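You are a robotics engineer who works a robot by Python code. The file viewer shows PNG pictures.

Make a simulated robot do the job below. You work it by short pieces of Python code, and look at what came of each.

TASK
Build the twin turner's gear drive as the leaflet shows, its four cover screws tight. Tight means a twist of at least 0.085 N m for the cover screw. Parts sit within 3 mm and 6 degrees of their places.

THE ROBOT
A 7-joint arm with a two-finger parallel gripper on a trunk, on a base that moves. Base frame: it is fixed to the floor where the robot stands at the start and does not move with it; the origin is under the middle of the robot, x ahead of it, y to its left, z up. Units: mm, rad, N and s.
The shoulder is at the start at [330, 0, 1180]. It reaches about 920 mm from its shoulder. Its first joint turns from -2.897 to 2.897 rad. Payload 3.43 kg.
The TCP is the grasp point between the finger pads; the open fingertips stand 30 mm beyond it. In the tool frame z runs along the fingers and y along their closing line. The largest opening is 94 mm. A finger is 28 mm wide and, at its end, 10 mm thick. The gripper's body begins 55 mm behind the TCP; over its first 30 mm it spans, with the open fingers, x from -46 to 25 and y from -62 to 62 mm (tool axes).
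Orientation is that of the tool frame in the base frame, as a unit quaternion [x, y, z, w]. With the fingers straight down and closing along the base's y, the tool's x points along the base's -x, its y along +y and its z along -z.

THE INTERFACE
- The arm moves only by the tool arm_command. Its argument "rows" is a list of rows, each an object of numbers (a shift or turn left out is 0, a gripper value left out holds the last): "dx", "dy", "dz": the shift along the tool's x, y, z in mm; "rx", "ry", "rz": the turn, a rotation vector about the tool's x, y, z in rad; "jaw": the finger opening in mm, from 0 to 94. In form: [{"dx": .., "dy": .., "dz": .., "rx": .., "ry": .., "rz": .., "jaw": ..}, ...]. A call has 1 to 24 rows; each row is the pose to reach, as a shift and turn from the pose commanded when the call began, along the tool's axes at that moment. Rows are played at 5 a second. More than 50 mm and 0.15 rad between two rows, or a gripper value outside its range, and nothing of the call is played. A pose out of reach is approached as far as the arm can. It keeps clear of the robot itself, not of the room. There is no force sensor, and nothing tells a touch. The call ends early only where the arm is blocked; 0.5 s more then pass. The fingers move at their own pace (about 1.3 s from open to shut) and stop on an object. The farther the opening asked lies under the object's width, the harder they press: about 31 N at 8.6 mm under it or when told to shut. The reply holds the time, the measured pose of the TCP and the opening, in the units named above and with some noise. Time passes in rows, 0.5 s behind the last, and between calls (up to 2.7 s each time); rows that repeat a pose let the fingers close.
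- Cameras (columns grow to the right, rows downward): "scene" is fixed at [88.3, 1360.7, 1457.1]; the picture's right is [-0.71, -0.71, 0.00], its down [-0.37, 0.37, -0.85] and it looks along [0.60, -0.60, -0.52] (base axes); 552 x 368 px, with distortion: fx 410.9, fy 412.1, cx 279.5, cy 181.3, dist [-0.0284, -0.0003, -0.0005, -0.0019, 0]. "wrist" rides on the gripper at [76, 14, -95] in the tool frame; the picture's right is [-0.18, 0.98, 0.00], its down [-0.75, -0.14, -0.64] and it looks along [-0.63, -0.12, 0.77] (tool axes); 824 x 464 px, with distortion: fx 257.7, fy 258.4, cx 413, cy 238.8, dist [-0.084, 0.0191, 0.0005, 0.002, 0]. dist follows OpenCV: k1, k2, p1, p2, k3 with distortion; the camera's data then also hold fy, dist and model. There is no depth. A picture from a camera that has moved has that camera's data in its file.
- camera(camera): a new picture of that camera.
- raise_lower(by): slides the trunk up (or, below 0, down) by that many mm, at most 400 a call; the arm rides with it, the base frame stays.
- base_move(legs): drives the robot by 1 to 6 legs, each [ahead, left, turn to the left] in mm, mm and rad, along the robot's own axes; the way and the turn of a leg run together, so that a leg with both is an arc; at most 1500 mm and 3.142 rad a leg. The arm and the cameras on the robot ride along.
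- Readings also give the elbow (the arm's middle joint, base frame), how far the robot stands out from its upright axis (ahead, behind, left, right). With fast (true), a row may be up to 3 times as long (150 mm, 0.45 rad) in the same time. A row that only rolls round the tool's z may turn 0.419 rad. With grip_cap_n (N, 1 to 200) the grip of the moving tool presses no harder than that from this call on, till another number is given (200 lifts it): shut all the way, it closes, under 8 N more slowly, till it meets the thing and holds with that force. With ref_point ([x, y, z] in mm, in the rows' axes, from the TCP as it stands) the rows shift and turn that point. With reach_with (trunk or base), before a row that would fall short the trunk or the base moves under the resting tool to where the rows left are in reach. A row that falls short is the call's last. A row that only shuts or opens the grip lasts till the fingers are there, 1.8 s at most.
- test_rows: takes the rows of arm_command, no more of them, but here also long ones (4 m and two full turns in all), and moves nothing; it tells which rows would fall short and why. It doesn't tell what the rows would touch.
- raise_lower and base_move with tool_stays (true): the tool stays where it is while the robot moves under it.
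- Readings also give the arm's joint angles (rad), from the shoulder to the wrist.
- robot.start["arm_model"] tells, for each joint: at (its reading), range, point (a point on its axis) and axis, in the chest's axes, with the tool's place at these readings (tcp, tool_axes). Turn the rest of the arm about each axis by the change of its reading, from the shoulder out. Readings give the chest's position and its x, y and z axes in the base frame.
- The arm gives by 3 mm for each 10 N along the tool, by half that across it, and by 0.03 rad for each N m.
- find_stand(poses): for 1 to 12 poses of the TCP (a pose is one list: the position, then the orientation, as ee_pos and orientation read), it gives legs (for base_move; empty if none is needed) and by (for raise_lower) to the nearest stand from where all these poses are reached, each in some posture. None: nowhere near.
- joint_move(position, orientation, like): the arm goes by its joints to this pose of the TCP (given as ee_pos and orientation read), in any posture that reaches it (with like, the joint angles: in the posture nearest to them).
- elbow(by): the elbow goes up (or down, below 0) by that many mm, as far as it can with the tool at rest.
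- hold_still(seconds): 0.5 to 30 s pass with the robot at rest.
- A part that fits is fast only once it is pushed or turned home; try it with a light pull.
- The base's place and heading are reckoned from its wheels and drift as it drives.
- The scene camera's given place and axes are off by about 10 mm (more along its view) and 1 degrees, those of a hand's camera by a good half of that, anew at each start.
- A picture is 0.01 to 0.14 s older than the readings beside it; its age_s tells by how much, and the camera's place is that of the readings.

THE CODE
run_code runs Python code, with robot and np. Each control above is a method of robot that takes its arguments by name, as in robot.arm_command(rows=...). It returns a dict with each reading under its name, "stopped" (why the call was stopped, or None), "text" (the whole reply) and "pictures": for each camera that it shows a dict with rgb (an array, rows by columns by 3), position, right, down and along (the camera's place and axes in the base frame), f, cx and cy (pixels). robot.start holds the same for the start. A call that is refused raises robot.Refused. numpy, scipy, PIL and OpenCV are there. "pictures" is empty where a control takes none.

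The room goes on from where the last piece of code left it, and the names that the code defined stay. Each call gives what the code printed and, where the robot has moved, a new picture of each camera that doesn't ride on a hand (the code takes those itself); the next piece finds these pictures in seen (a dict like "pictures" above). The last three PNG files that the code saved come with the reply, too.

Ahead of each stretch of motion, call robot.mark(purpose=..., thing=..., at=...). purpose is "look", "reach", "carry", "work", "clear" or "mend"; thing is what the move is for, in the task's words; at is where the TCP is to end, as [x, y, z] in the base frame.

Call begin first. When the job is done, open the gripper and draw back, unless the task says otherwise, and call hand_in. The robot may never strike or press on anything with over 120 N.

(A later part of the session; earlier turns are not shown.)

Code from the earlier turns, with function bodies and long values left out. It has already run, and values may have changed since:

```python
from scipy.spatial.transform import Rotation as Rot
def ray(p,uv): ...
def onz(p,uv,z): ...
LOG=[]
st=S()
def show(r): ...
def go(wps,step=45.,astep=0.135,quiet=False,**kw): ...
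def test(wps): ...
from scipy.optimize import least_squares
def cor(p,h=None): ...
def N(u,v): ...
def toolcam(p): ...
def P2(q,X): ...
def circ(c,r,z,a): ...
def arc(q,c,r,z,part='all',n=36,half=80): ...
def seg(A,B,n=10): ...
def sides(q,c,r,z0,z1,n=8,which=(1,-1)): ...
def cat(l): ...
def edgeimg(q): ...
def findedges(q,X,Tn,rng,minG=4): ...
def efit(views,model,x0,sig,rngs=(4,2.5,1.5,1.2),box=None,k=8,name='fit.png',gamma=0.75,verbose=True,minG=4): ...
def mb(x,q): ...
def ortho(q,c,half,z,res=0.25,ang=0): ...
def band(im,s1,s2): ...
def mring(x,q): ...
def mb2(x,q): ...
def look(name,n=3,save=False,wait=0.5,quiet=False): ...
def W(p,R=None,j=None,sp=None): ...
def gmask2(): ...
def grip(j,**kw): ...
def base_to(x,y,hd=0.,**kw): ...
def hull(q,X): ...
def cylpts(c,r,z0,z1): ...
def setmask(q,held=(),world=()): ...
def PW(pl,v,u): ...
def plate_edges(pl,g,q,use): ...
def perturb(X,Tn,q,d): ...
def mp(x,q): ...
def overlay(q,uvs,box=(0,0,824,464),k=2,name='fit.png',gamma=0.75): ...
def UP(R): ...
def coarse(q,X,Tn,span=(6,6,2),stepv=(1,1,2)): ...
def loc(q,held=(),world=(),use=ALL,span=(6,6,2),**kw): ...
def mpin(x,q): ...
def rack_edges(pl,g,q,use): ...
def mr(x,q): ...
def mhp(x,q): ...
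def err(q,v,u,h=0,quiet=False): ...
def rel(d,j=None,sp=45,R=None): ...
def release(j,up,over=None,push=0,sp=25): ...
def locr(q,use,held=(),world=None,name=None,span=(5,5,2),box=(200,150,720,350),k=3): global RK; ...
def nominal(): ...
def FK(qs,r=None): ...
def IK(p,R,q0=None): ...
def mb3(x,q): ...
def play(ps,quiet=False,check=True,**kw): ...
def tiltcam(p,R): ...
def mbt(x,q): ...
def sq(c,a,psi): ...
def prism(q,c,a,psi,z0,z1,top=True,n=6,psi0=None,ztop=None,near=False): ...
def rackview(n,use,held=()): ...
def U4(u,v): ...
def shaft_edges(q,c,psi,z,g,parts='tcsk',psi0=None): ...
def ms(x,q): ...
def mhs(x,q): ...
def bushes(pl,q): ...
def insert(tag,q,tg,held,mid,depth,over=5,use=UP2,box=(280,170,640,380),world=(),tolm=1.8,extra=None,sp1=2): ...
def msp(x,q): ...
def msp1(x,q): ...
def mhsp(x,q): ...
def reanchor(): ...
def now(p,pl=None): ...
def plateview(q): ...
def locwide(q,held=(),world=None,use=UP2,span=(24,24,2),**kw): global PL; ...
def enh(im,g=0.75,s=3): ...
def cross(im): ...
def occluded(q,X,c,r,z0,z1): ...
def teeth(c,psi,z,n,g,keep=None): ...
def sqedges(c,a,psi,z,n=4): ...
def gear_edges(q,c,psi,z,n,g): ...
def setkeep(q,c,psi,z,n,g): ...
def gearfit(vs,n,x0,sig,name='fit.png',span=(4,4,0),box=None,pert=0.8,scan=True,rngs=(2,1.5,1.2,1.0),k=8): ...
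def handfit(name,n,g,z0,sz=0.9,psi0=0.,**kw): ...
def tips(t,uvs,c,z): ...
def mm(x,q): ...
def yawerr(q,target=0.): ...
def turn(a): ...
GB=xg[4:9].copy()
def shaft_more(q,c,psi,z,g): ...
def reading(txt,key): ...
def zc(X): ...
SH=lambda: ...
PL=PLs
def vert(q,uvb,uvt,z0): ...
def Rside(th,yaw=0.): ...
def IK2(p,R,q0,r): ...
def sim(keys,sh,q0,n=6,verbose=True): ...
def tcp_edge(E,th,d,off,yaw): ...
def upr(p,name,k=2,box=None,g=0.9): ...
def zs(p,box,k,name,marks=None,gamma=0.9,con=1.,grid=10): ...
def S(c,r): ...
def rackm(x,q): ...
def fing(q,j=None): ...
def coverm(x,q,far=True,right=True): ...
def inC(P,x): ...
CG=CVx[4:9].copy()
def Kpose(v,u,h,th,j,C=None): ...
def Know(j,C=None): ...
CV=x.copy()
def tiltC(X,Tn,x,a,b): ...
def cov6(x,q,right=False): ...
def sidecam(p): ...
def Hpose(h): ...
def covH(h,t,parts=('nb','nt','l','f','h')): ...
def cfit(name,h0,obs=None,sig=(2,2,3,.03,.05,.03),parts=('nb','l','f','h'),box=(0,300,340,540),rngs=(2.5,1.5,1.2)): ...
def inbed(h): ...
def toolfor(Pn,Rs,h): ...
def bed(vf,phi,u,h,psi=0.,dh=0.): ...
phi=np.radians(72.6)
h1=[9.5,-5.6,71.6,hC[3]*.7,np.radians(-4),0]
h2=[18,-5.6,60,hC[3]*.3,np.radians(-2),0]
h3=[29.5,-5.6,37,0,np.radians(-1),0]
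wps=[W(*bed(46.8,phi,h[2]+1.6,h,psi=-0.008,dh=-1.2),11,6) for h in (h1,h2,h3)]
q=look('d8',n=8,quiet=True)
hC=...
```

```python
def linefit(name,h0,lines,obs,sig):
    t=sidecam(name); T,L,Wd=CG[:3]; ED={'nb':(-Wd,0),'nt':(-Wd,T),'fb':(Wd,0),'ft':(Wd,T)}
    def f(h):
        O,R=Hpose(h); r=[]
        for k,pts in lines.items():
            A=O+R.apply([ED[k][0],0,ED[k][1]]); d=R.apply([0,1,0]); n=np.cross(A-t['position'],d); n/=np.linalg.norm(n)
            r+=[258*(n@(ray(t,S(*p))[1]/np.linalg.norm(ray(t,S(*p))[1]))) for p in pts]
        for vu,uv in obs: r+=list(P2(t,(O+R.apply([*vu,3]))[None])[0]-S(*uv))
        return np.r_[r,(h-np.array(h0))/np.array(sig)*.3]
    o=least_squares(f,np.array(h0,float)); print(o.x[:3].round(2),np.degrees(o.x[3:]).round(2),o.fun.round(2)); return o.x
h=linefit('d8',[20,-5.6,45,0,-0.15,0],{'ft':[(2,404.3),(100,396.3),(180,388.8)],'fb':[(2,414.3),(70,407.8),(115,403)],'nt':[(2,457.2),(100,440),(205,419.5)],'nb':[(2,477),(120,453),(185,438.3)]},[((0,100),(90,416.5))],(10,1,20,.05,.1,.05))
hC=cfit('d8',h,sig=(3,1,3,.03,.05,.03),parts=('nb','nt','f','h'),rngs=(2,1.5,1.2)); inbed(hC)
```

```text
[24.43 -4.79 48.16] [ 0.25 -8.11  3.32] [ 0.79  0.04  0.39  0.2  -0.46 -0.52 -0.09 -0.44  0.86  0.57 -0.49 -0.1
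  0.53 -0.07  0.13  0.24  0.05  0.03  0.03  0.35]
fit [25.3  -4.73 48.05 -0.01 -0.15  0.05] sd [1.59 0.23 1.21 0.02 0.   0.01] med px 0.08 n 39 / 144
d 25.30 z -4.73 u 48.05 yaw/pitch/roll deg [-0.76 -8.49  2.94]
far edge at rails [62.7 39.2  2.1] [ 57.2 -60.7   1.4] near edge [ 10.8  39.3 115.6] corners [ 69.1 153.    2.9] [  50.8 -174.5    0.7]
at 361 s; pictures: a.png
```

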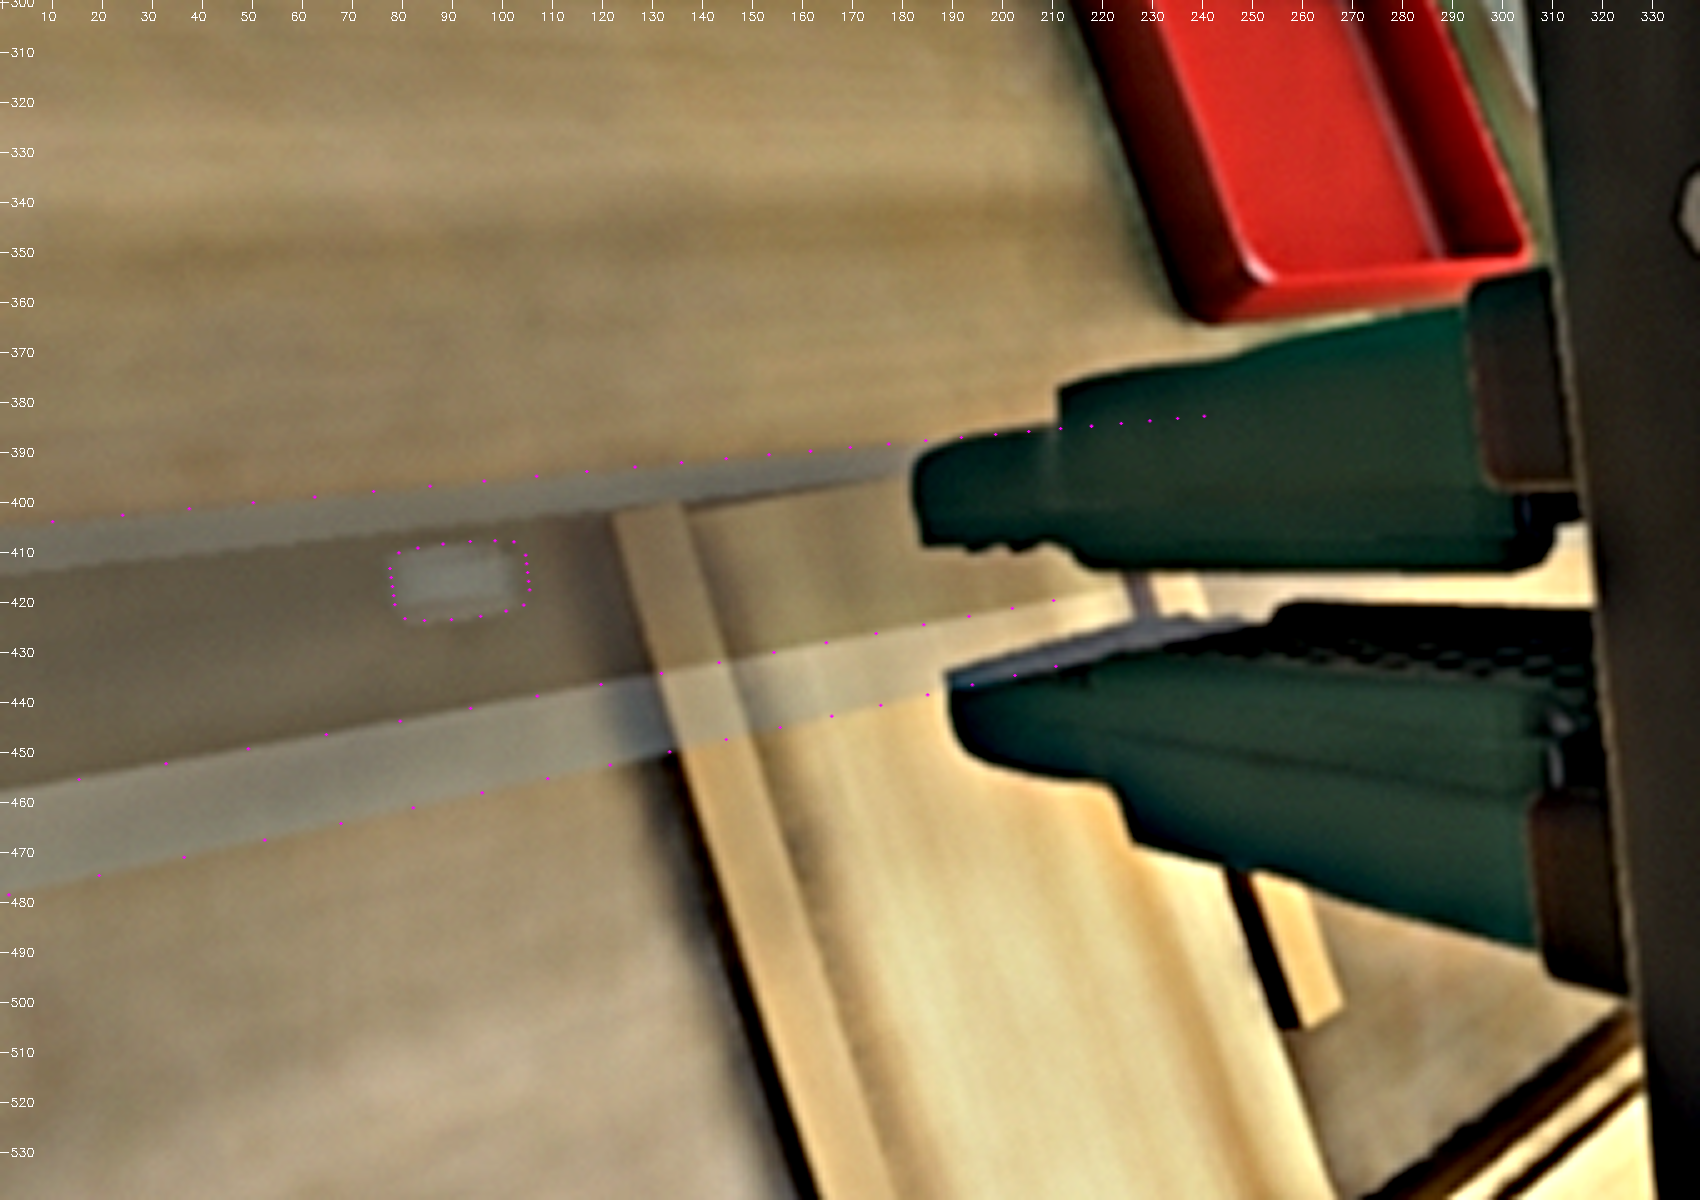

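```python
robot.mark(purpose='carry',thing='clear cover',at=[float(v) for v in np.r_[PW(PL,-66,48),PL[2]+35]])
grip(0)
go([rel([0,0,9],sp=4),rel([-10,0,32],sp=9)])
q=look('d9',n=8,quiet=True); Know(q['jaw'])
zs(q,(0,300,340,540),5,'a.png',con=2)
```

```text
t 362.0 tcp [1090.4  247.2  937.9] err [4.38 0.34 1.74] rerr(mrad) [  1.41 -17.46  -0.93] jaw 6.9 stop None
  q [-0.833, 1.23, 1.388, 1.183, -1.072, -1.325, 1.169] elbow [724.4, 370.1, 1145.8] base [129.8, 129.6, 0.009] trunk [-456.0, 154.0]
t 363.5 tcp [1079.   246.8  965.5] err [ 2.98 -0.06 -2.66] rerr(mrad) [ 3.27  5.43 -0.52] jaw 5.5 stop None
  q [-0.859, 1.271, 1.384, 1.248, -1.107, -1.391, 1.14] elbow [719.4, 379.7, 1157.3] base [129.7, 129.6, 0.009] trunk [-456.0, 154.0]
pad tip in bed [ 10.23  38.8  121.17] tilt 74.0 tool x [0. 1. 0.]
at 364 s; pictures: scene, a.png
```

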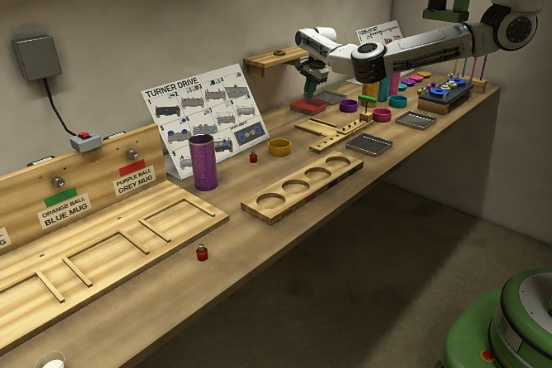

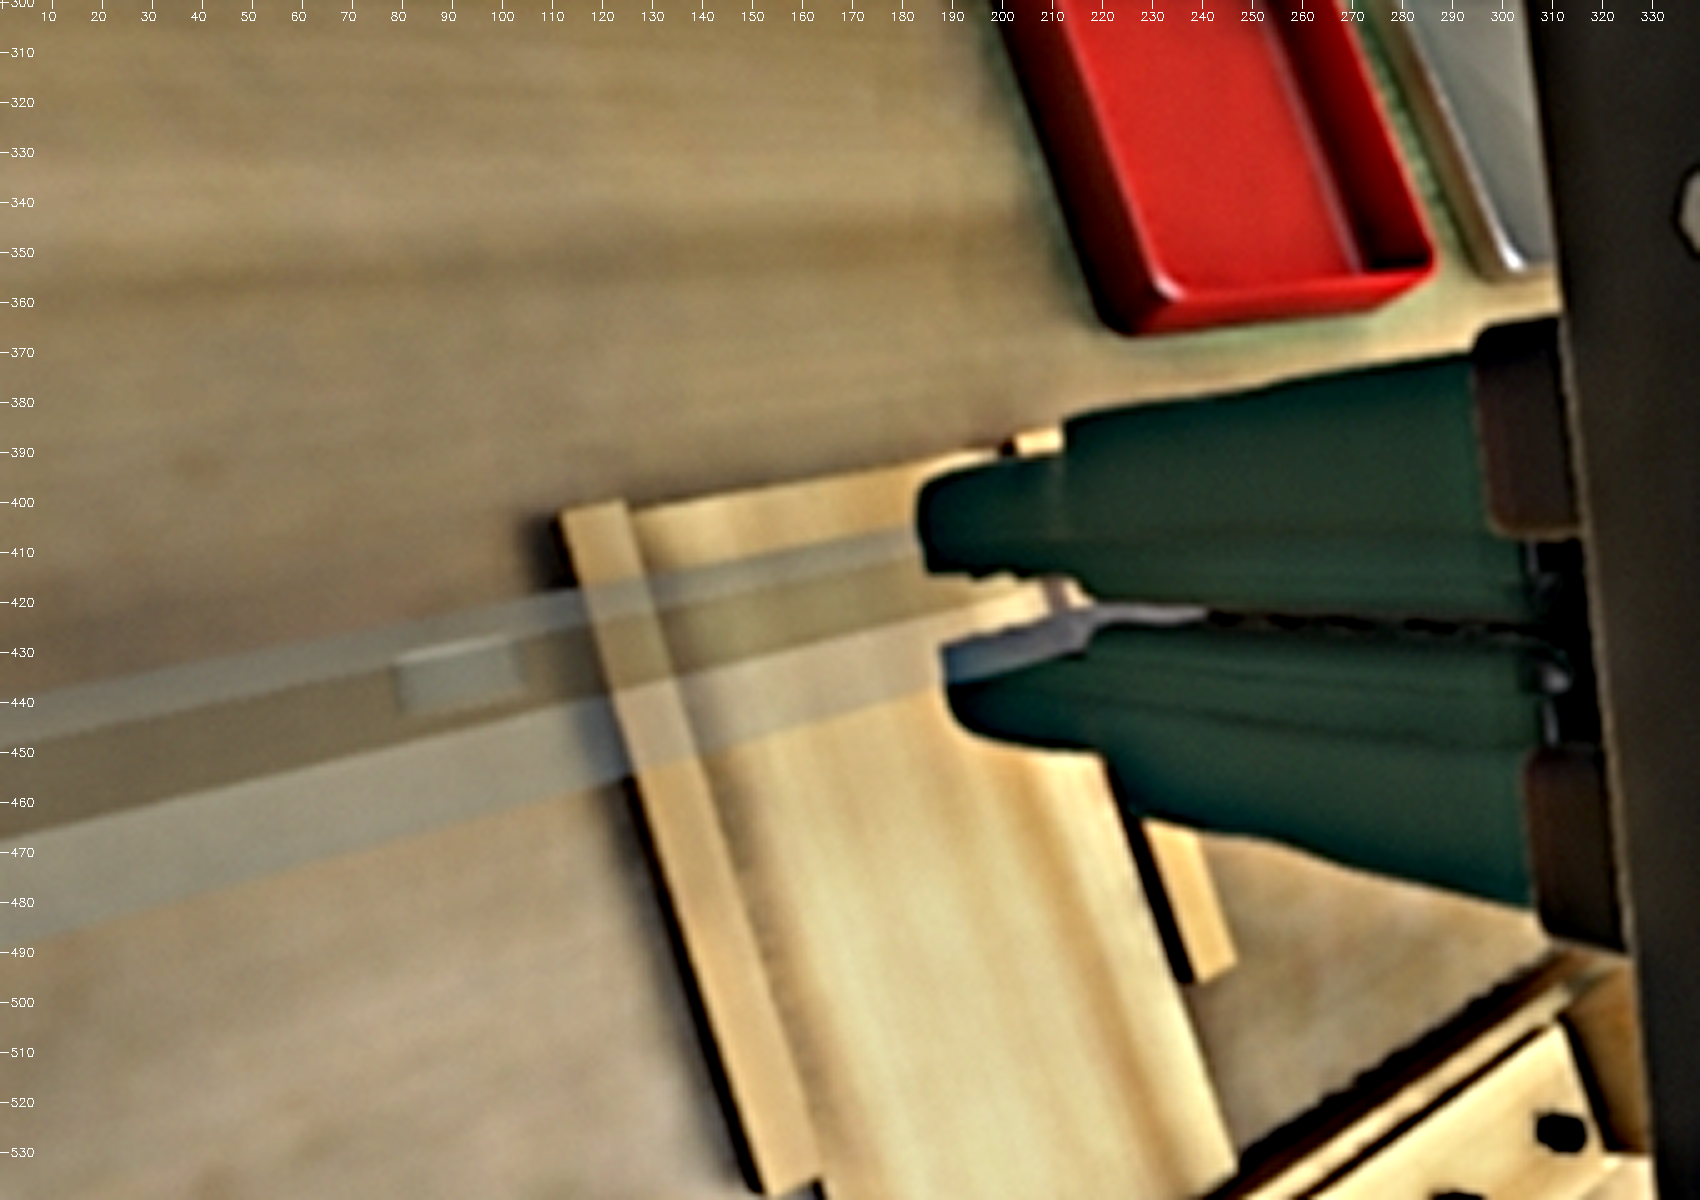

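```python
def covH(h,t,parts=('nb','nt','l','f','h')):
    O,R=Hpose(h); lq={'position':R.inv().apply(t['position']-O)}; T,L,Wd,r1,r2=CG; o=[]; uL=min(L-3,h[2]+84)
    if 'nb' in parts: o+=[seg([-Wd,uL,0],[-Wd,h[2]+18,0],50)]
    if 'nt' in parts: o+=[seg([-Wd,uL,T],[-Wd,h[2]+18,T],50)]
    if 'l' in parts: o+=[seg([-Wd+3,L,T],[Wd-3,L,T],16)]
    if 'f' in parts: o+=[seg([Wd,min(L-3,h[2]+95),T],[Wd,h[2]-40,T],40)]
    if 'fb' in parts: o+=[seg([Wd,min(L-3,h[2]+95),0],[Wd,h[2]-40,0],40)]
    for v,u,r in((0,100,r1),)+(((47,150,r2),(-47,150,r2)) if 'c' in parts else ()):
        c=np.array([v,u]); o+=[sides(lq,c,r,1,T-1,n=5)]
        if 'h' in parts: o+=[arc(lq,c,r,T,'far',n=12,half=60),arc(lq,c,r,0,'near',n=12,half=60)]
    X,Tn=cat(o); return O+R.apply(X),R.apply(Tn)
print('d6 with corners'); h6=cfit('d6',[10.2,-3.1,73.7,-0.037,-0.036,0],sig=(3,.5,3,.03,.02,.02),parts=('nb','nt','f','l','c'),rngs=(1.5,1.2))
print('d6 without'); h6=cfit('d6',[10.2,-3.1,73.7,-0.037,-0.036,0],sig=(3,.5,3,.03,.02,.02),parts=('nb','nt','f'),rngs=(1.5,1.2))
h=linefit('d9',[24,-3,48,0,0,0],{'ft':[(2,439.3),(100,419),(180,404.3)],'nt':[(2,467.5),(100,441.5),(185,422.5)],'nb':[(2,489),(100,460.5),(180,438.3)]},[((0,100),(91.5,435))],(10,.3,20,.05,.02,.01))
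hC=cfit('d9',h,sig=(3,.5,3,.03,.02,.02),parts=('nb','nt','f','fb'),rngs=(2,1.5,1.2)); inbed(hC)
hh=hC.copy(); hh[1]=-3.05; hh[5]=0
hC2=cfit('d9',hh,sig=(3,.1,3,.03,.02,.002),parts=('nb','nt','f','fb'),rngs=(1.5,1.2))
```

```text
d6 with corners
fit [10.48 -3.06 73.7  -0.04 -0.04  0.  ] sd [0.67 0.13 0.11 0.   0.   0.  ] med px 0.07 n 155 / 186
d 10.48 z -3.06 u 73.70 yaw/pitch/roll deg [-2.16 -2.07  0.06]
d6 without
fit [10.76 -3.01 73.78 -0.03 -0.04  0.  ] sd [1.15 0.18 1.15 0.02 0.   0.  ] med px 0.07 n 128 / 150
d 10.76 z -3.01 u 73.78 yaw/pitch/roll deg [-1.74 -2.05  0.13]
[22.84 -2.75 49.08] [ 1.78  0.35 -0.04] [-0.1   0.8  -0.03 -0.37  1.32 -0.41 -0.34  0.35 -0.22  0.82 -0.18 -0.03
  0.25  0.02  0.19  0.09 -0.02]
fit [25.52 -2.75 46.94  0.02  0.01  0.  ] sd [1.05 0.17 1.04 0.02 0.   0.  ] med px 0.08 n 121 / 190
d 25.52 z -2.75 u 46.94 yaw/pitch/roll deg [1.12 0.36 0.08]
far edge at rails [36.8 44.6 25.7] [ 36.9 -55.4  23.3] near edge [  3.2  38.7 145.7] corners [ 36.8 158.6  28.3] [  37.  -169.3   20.7]
fit [24.55 -2.95 46.77  0.01  0.01  0.  ] sd [0.65 0.09 0.73 0.01 0.   0.  ] med px 0.08 n 122 / 190
d 24.55 z -2.95 u 46.77 yaw/pitch/roll deg [0.76 0.31 0.06]
at 364 s; pictures: a.png
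```

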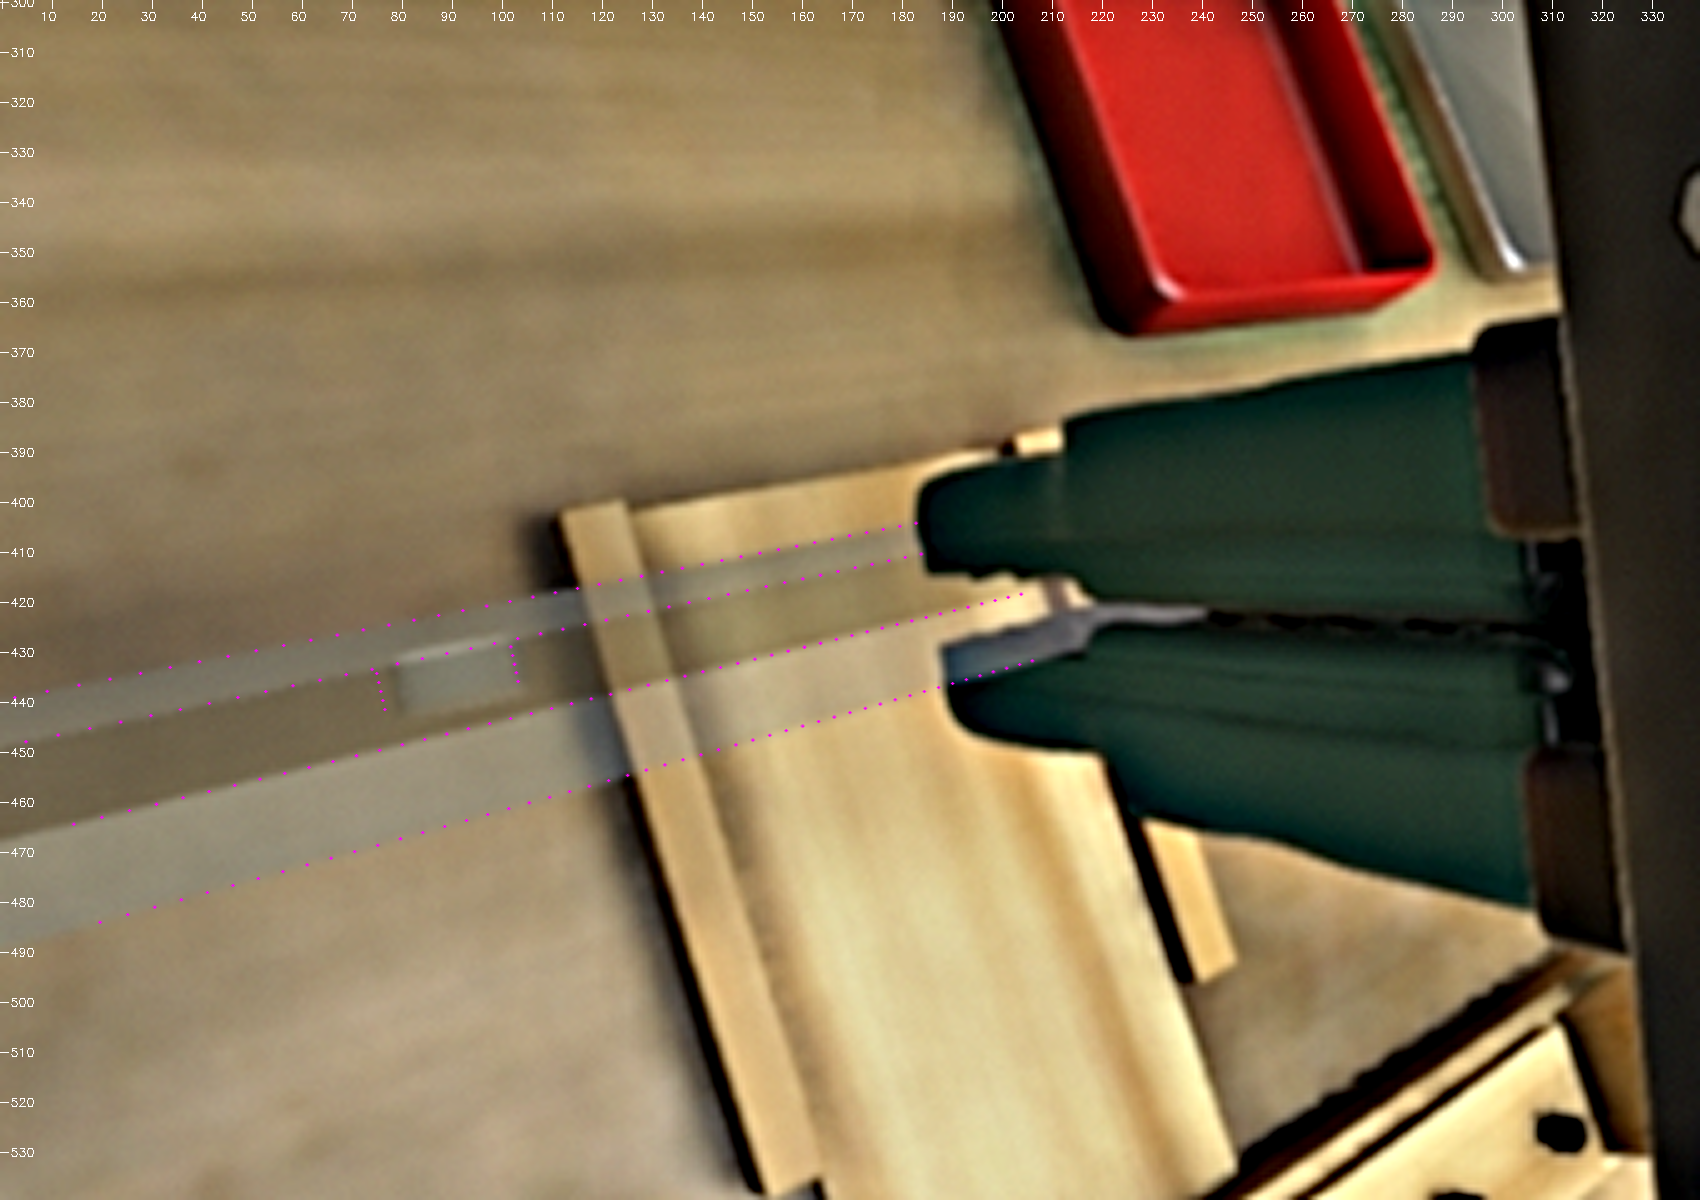

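```python
hC=np.array([24.5,-3,47.5,0.008,0.006,0])
def near(v,u,h,phi): return toolfor(np.r_[PW(CV,v,u),CV[2]+h],Rot.from_euler('z',CV[3])*Rot.from_euler('y',phi),hC)
wps=[W(*near(-25,39,160,np.radians(58)),0,25),W(*near(-110,39,170,np.radians(26)),0,25),W(*near(-180,39,172,np.radians(0)),0,25)]
q2=sim([(w[0],w[1]) for w in wps],st.r['chest position'],st.r['joint angles']); test(wps)
def onplate(h,pl=None):
    pl=PL if pl is None else pl
    return toolfor(np.r_[PW(pl,-62.4,hC[2]),pl[2]+h],Rot.from_euler('z',pl[3]),hC)
for sh2 in((350,-330,1261),(380,-280,1261),(330,-390,1261)):
    r=dict(st.r); r['chest position']=list(sh2); print(sh2,'after drive',FK(q2,r)[2].round()); sim([onplate(85),onplate(32)],sh2,q2)
```

```text
[1046.  245.  984.] q [-1.07  1.21  1.42  1.64 -0.9  -1.25  0.96] err 0.0 elbow [ 659.  420. 1135.] J6 [ 935.  238. 1156.] [-0.42 -0.86 -0.3 ]
[958. 237. 992.] q [-1.53  0.94  1.65  2.21 -0.26 -1.    0.76] err 0.0 elbow [ 510.  428. 1042.] J6 [ 773.  223. 1080.] [-0.25 -0.72 -0.65]
[887. 230. 992.] q [-2.11  0.72  2.12  2.38  0.38 -0.52  0.62] err 0.0 elbow [368. 344. 971.] J6 [682. 215. 990.] [ 0.06 -0.59 -0.81]
every row is in reach
(350, -330, 1261) after drive [ 775. -230.  991.]
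[ 778. -405.  950.] q [-1.82  0.5   2.42  2.35  0.93 -0.92  0.46] err 0.0 elbow [ 335. -175.  922.] J6 [ 573. -421.  949.] [ 0.04 -0.44 -0.9 ]
[ 778. -405.  897.] q [-1.65  0.56  2.42  2.21  1.09 -1.    0.22] err 0.0 elbow [ 360. -154.  933.] J6 [ 573. -421.  896.] [ 0.02 -0.21 -0.98]
(380, -280, 1261) after drive [ 805. -180.  991.]
[ 778. -405.  950.] q [-1.52  0.53  2.42  2.36  1.07 -1.19  0.38] err 0.4 elbow [ 411. -119.  927.] J6 [ 573. -421.  949.] [ 0.03 -0.37 -0.93]
[ 778. -405.  897.] q [-1.37  0.59  2.42  2.22  1.14 -1.28  0.18] err 0.0 elbow [ 440. -107.  937.] J6 [ 573. -421.  896.] [ 0.02 -0.18 -0.98]
(330, -390, 1261) after drive [ 755. -290.  991.]
[ 778. -405.  950.] q [-2.14  0.46  2.41  2.31  0.69 -0.61  0.65] err 0.0 elbow [ 274. -258.  917.] J6 [ 573. -421.  949.] [ 0.05 -0.6  -0.8 ]
[ 778. -405.  897.] q [-1.98  0.52  2.42  2.19  0.98 -0.68  0.32] err 0.0 elbow [ 288. -233.  926.] J6 [ 573. -421.  896.] [ 0.03 -0.31 -0.95]
at 364 s; pictures: scene
```

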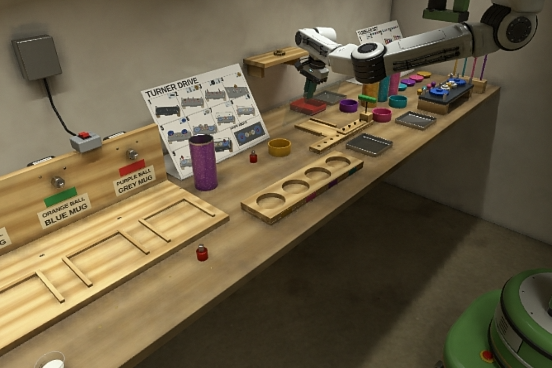

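```python
wps=[W(*near(-20,39,162,np.radians(56)),0,25),W(*near(-75,39,172,np.radians(26)),0,25),W(*near(-120,39,176,np.radians(0)),0,25)]
go(wps,astep=0.075)
q=look('d10',n=8,quiet=True); Know(q['jaw'])
r=dict(st.r); sh2=(290,-300,1261); r['chest position']=list(sh2); q2=np.array(st.r['joint angles']); print('after drive',FK(q2,r)[2].round()); sim([onplate(85),onplate(32)],sh2,q2)
h=cfit('d10',hC,sig=(3,.1,3,.03,.02,.004),parts=('nb','nt','f','fb'),rngs=(4,2.5,1.5,1.2)); upr('d10','b.png',k=1)
```

```text
t 368.2 tcp [950.4 235.7 993.7] err [ 4.01  0.01 -2.66] rerr(mrad) [-0.84  8.13  3.38] jaw 5.5 stop None
  q [-1.843, 0.667, 1.883, 2.231, 0.304, -0.553, 0.668] elbow [432.7, 355.4, 960.7] base [129.7, 129.7, 0.009] trunk [-456.0, 154.0]
pad tip in bed [-93.06  40.01 178.52] tilt -0.2 tool x [ 0.01  1.   -0.01]
after drive [ 779. -196.  995.]
[ 778. -405.  950.] q [-1.82  0.26  2.27  2.18  0.85 -0.75  0.65] err 0.0 elbow [ 299. -222.  897.] J6 [ 573. -421.  949.] [ 0.05 -0.6  -0.8 ]
[ 778. -405.  897.] q [-1.83  0.28  2.35  2.06  1.03 -0.71  0.44] err 0.0 elbow [ 295. -220.  897.] J6 [ 573. -421.  896.] [ 0.04 -0.42 -0.91]
fit [24.42 -2.97 47.76  0.01  0.01  0.  ] sd [0.69 0.09 1.1  0.01 0.   0.  ] med px 0.06 n 108 / 190
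d 24.42 z -2.97 u 47.76 yaw/pitch/roll deg [0.43 0.34 0.01]
at 369 s; pictures: scene, a.png, b.png
```

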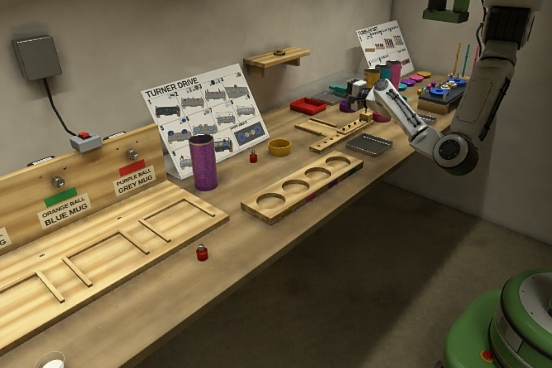

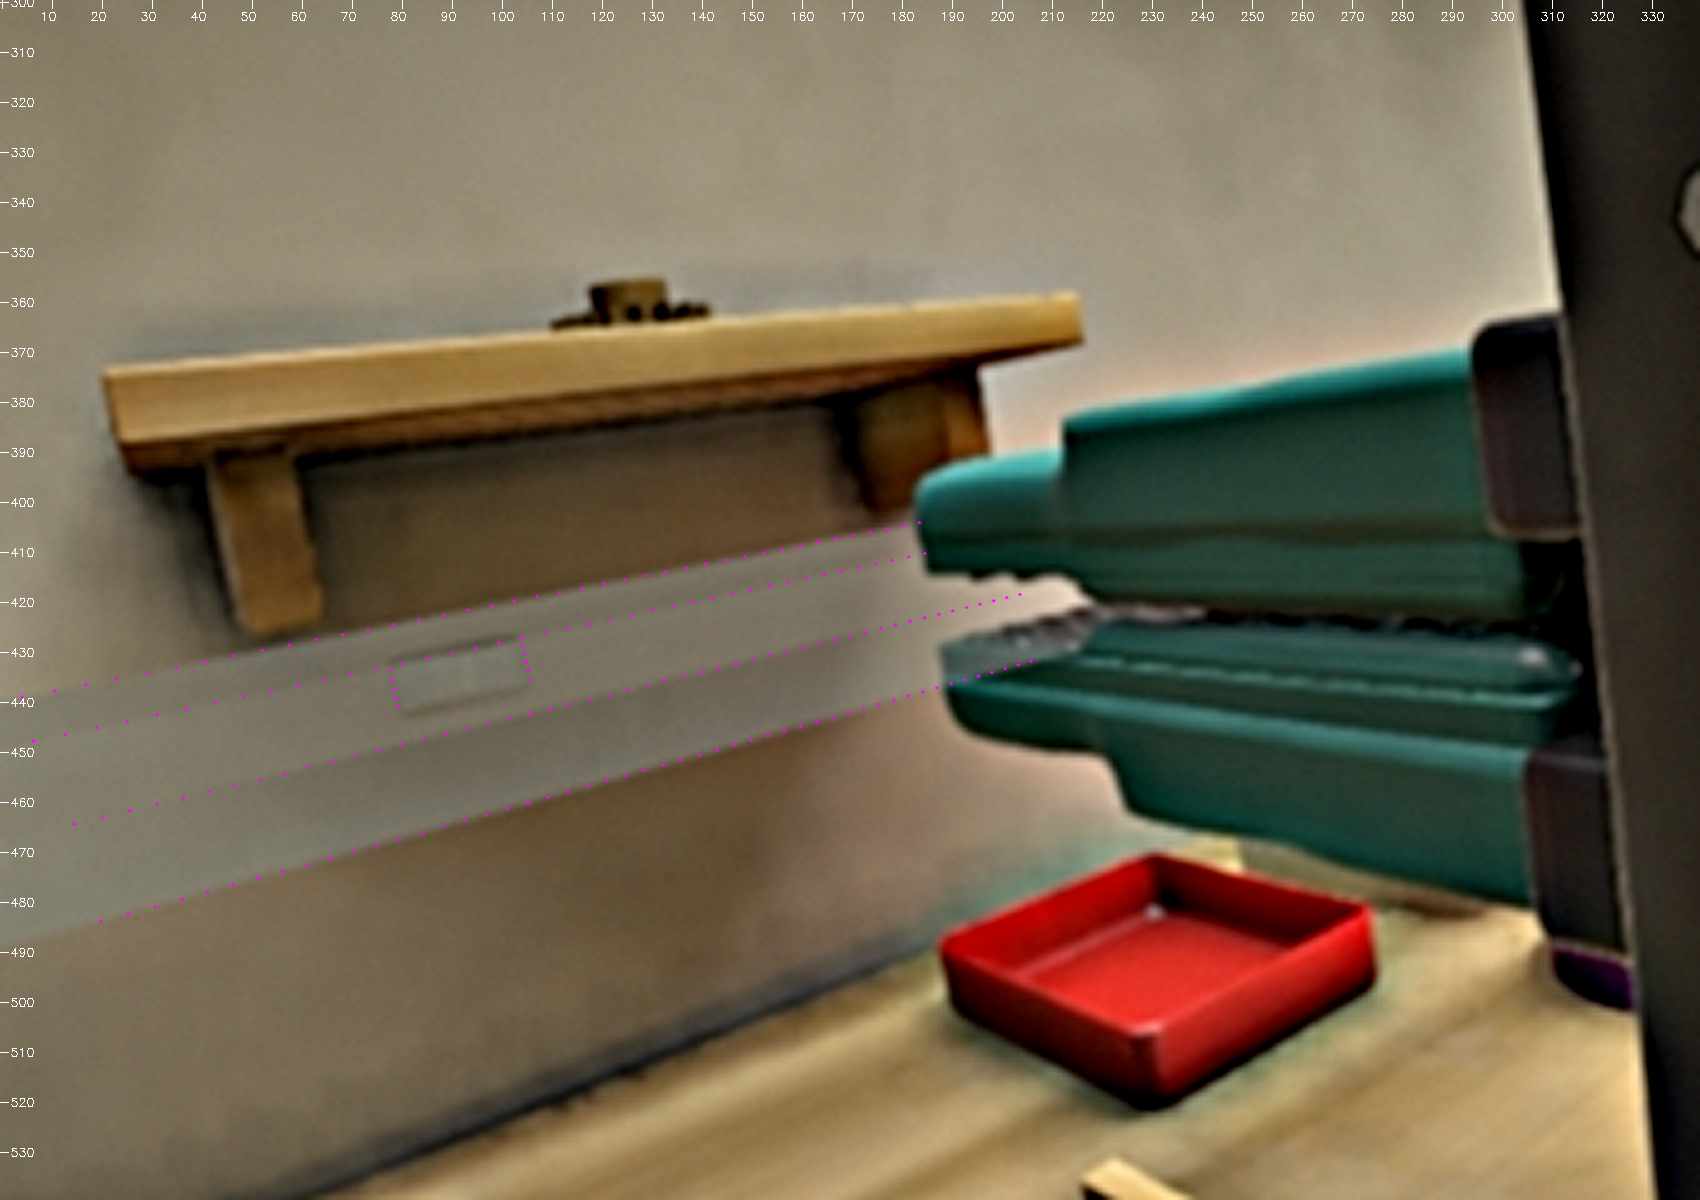

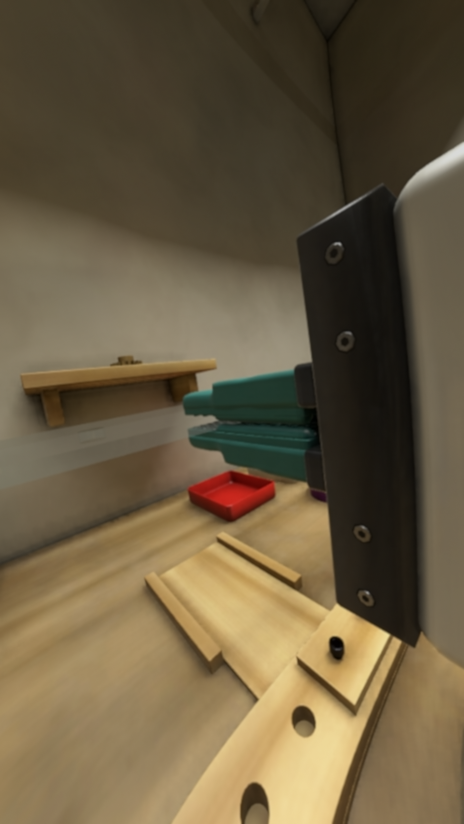

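```python
a=cor('d7')
zs('d7',(300,600,464,824),5,'a.png',grid=20)
for cr in((365,672),(430,790),(460,640),(372,700),(400,760)):
    o,v=ray(a,S(*cr)); print(cr,o.round(),(v/np.linalg.norm(v)).round(2),onz(a,S(*cr),0).round())
print(st.r['stands out'],robot.start['stands out'])
```

```text
(365, 672) [1070.  353. 1049.] [-0.69 -0.57 -0.45] [-536. -972.    0.]
(430, 790) [1070.  353. 1049.] [-0.79 -0.52 -0.32] [-1505. -1336.     0.]
(460, 640) [1070.  353. 1049.] [-0.62 -0.73 -0.27] [-1341. -2496.     0.]
(372, 700) [1070.  353. 1049.] [-0.72 -0.54 -0.43] [-714. -980.    0.]
(400, 760) [1070.  353. 1049.] [-0.78 -0.51 -0.37] [-1158. -1109.     0.]
[850.0, 450.0, 323.0, 332.0] [620.0, 450.0, 454.0, 290.0]
at 369 s; pictures: a.png
```

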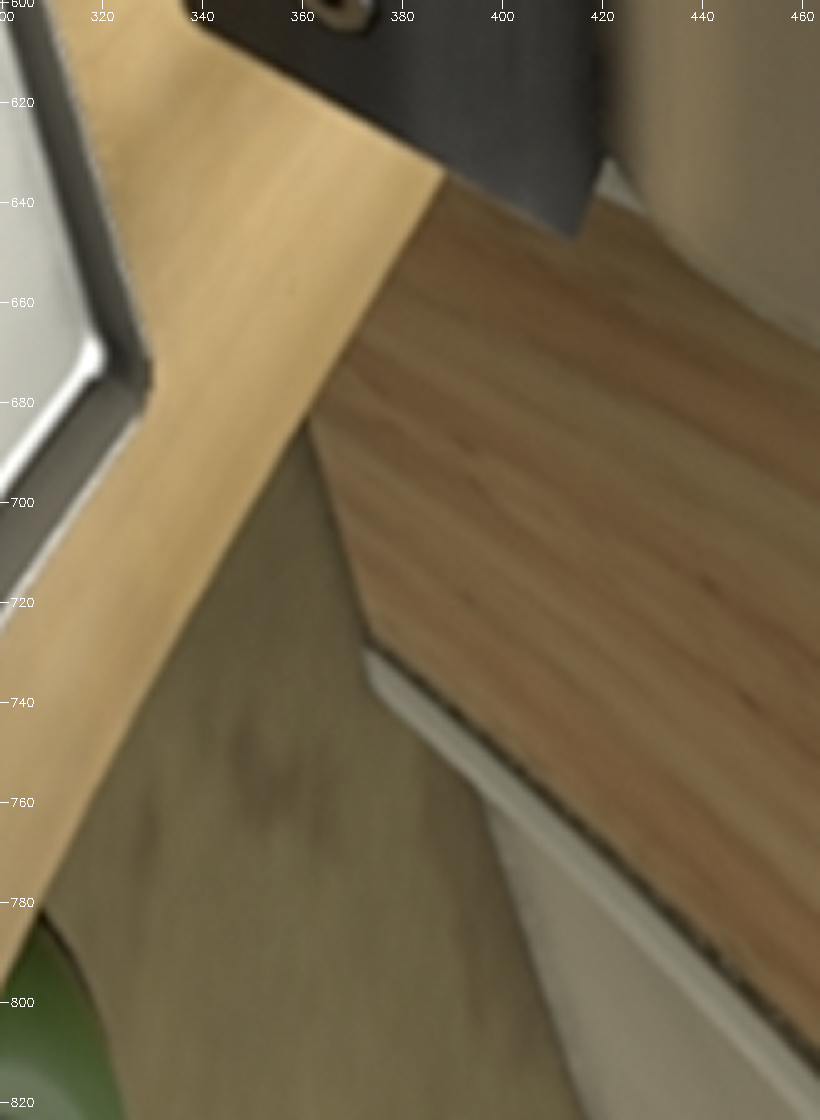

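```python
def base_legs(pts,hd=0.,**kw):
    bx,by,bh=st.r['robot x, y, heading']; legs=[]
    for i,(x,y) in enumerate(pts):
        d=Rot.from_euler('z',-bh).apply([x-bx,y-by,0]); legs.append([float(d[0]),float(d[1]),0.]); bx,by=x,y
    p0,R0=st.p.copy(),st.R; c0=np.array(st.r['chest position']); A0=np.array(st.r['chest axes']).T
    r=robot.base_move(legs=legs,**kw); st.r=r; LOG.append(r['text']); st.stand+=1
    c1=np.array(r['chest position']); A1=np.array(r['chest axes']).T; D=Rot.from_matrix(A1@A0.T)
    st.p=c1+D.apply(p0-c0); st.R=D*R0; show(r)
    if r['stopped']: print(r['text']); raise RuntimeError('base stopped')
hC=np.array([24.45,-3,47.7,0.007,0.006,0])
base_legs([(10,50),(-30,-310)])
p,R=onplate(88)
go([W(p+[0,40,25],R,0,30),W(p,R,0,14)])
q=look('e1',n=8,quiet=True); upr('e1','b.png',k=2)
```

```text
t 372.4 tcp [ 787.5 -205.   993.5] err [ 5.   -1.02 -1.76] rerr(mrad) [-0.64  2.13  2.87] jaw 5.5 stop None
  q [-1.85, 0.665, 1.887, 2.229, 0.311, -0.545, 0.665] elbow [270.3, -91.3, 959.8] base [-34.4, -312.8, 0.009] trunk [-455.0, 155.0]
t 374.9 tcp [ 778.6 -405.6  953.2] err [ 4.52  0.02 -2.09] rerr(mrad) [3.68 6.75 3.64] jaw 5.5 stop None
  q [-1.78, 0.318, 2.262, 2.22, 0.85, -0.787, 0.616] elbow [304.1, -213.6, 900.2] base [-31.2, -316.3, 0.009] trunk [-455.0, 155.0]
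at 375 s; pictures: scene, b.png
```

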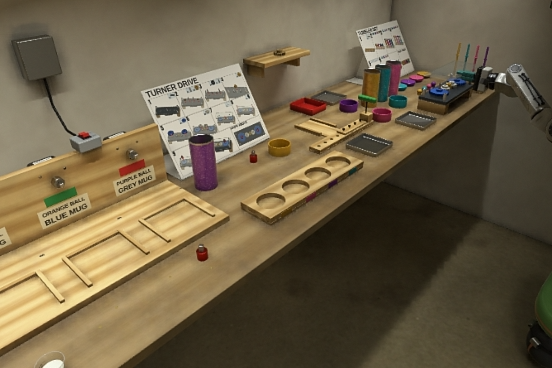

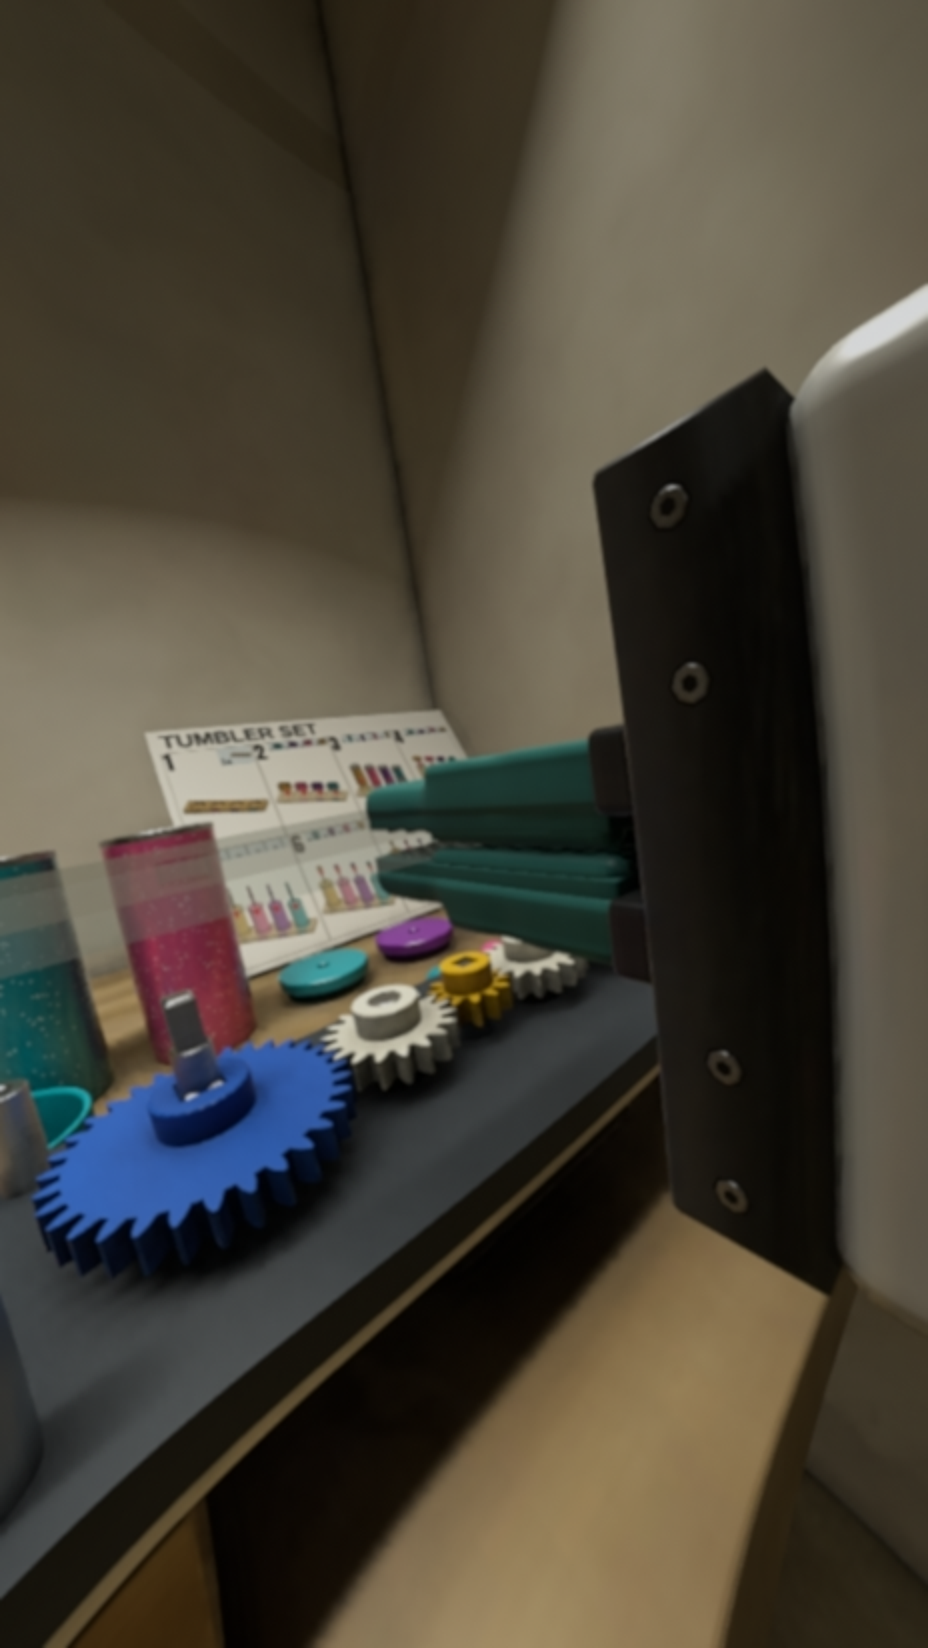

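```python
def Ppose(x):
    R=Rot.from_euler('y',x[4])*Rot.from_euler('x',x[5])*Rot.from_euler('z',x[3]); return np.array(x[:3])-R.apply([0,100,30]),R
def plateS(x,t):
    O,R=Ppose(x); lq={'position':R.inv().apply(t['position']-O)}; o=[seg([-62.4,128,0],[-62.4,-40,0],50)]
    for (v,u),r in(((-0.2,100.6),13.7),((0,37.5),11.9),((-0.2,0),10.13),((0,-37.3),11.9)):
        c=np.array([v,u]); o+=[arc(lq,c,r,29.9,'near',n=20,half=70),arc(lq,c,r,20.1,'near',n=20,half=70),sides(lq,c,r,22,28.5,n=4)]
        if u<50: o+=[arc(lq,c,r,29.9,'far',n=16,half=60)]
    o+=[sides(lq,np.array([47,150.]),6.83,8,29,n=8,which=(1,-1)),sides(lq,np.array([-47,150.]),6.83,4,29,n=8)]
    X,Tn=teeth(np.array([-0.3,100.5]),-0.002,20.1,32,GB[3:5]); k=X[:,0]<8; o+=[(X[k],Tn[k])]
    X,Tn=cat(o); return O+R.apply(X),R.apply(Tn)
def pfit(name,x0=None,obs=None,rngs=(3,2,1.5,1.2),box=(0,400,340,760),k=4,sig=(4,4,3,.02,.008,.008)):
    global PL
    t=sidecam(name); t['mask']=setmask(cor(name))['mask']; Rt=st.tR*Rside(0.).inv()
    if x0 is None:
        e=(Rt.inv()*Rot.from_euler('z',PL[3])).as_euler('zxy'); x0=np.r_[Rt.inv().apply(np.r_[PW(PL,0,100),PL[2]+30]-st.tp),e[0],e[2],e[1]]
    if obs:
        def f(x):
            O,R=Ppose(x); return np.r_[np.concatenate([P2(t,(O+R.apply(P))[None])[0]-S(*uv) for P,uv in obs]),(x-x0)/np.array([15,15,3,.02,.005,.005])*.7]
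        x0=least_squares(f,x0).x; print('start',x0)
    x=efit([t],plateS,x0,sig,rngs=rngs,name=None,minG=2.5); O,R=Ppose(x); Ow=st.tp+Rt.apply(O); a=(Rt*R).apply([1,0,0]); PL=np.r_[Ow,np.arctan2(a[1],a[0])]
    print('PL',PL.round(3),'in hand yaw/pitch/roll deg',np.degrees(x[3:]))
    zs(t,box,k,'a.png',marks=[(P2(t,plateS(x,t)[0]),(255,0,255))],con=1.5,gamma=0.7,grid=20); return x
def holes(x,h):
    "the cover's holes in the plate's frame"
    O,R=Ppose(x); Oc,Rc_=Hpose(h); f=lambda p:R.inv().apply(Oc+Rc_.apply(p)-O); a,b=f([0,100,0]),f([0,-100,0]); print('left hole',a.round(2),'right hole',b.round(2),'near/far h',f([-62.4,47,0])[2].round(1),f([62.4,47,0])[2].round(1)); return a,b
xP=pfit('e1',obs=[((0,100.6,30),(101,543)),((0,37.5,30),(192.5,498.5)),((0,0,30),(232.5,480.5)),((0,100.8,57),(89,498))])
holes(xP,hC)
```

```text
start [ 68.59  60.4  -62.05   0.03   0.01  -0.  ]
fit [ 71.91  60.47 -62.83   0.01   0.01  -0.01] sd [0.08 0.03 0.07 0.   0.   0.  ] med px 0.21 n 211 / 290
PL [ 852.87 -439.79  860.64    0.09] in hand yaw/pitch/roll deg [ 0.44  0.34 -0.59]
left hole [-4.81 91.69 89.35] right hole [  -4.94 -108.3    87.31] near/far h 88.8 88.8
at 375 s; pictures: a.png
```

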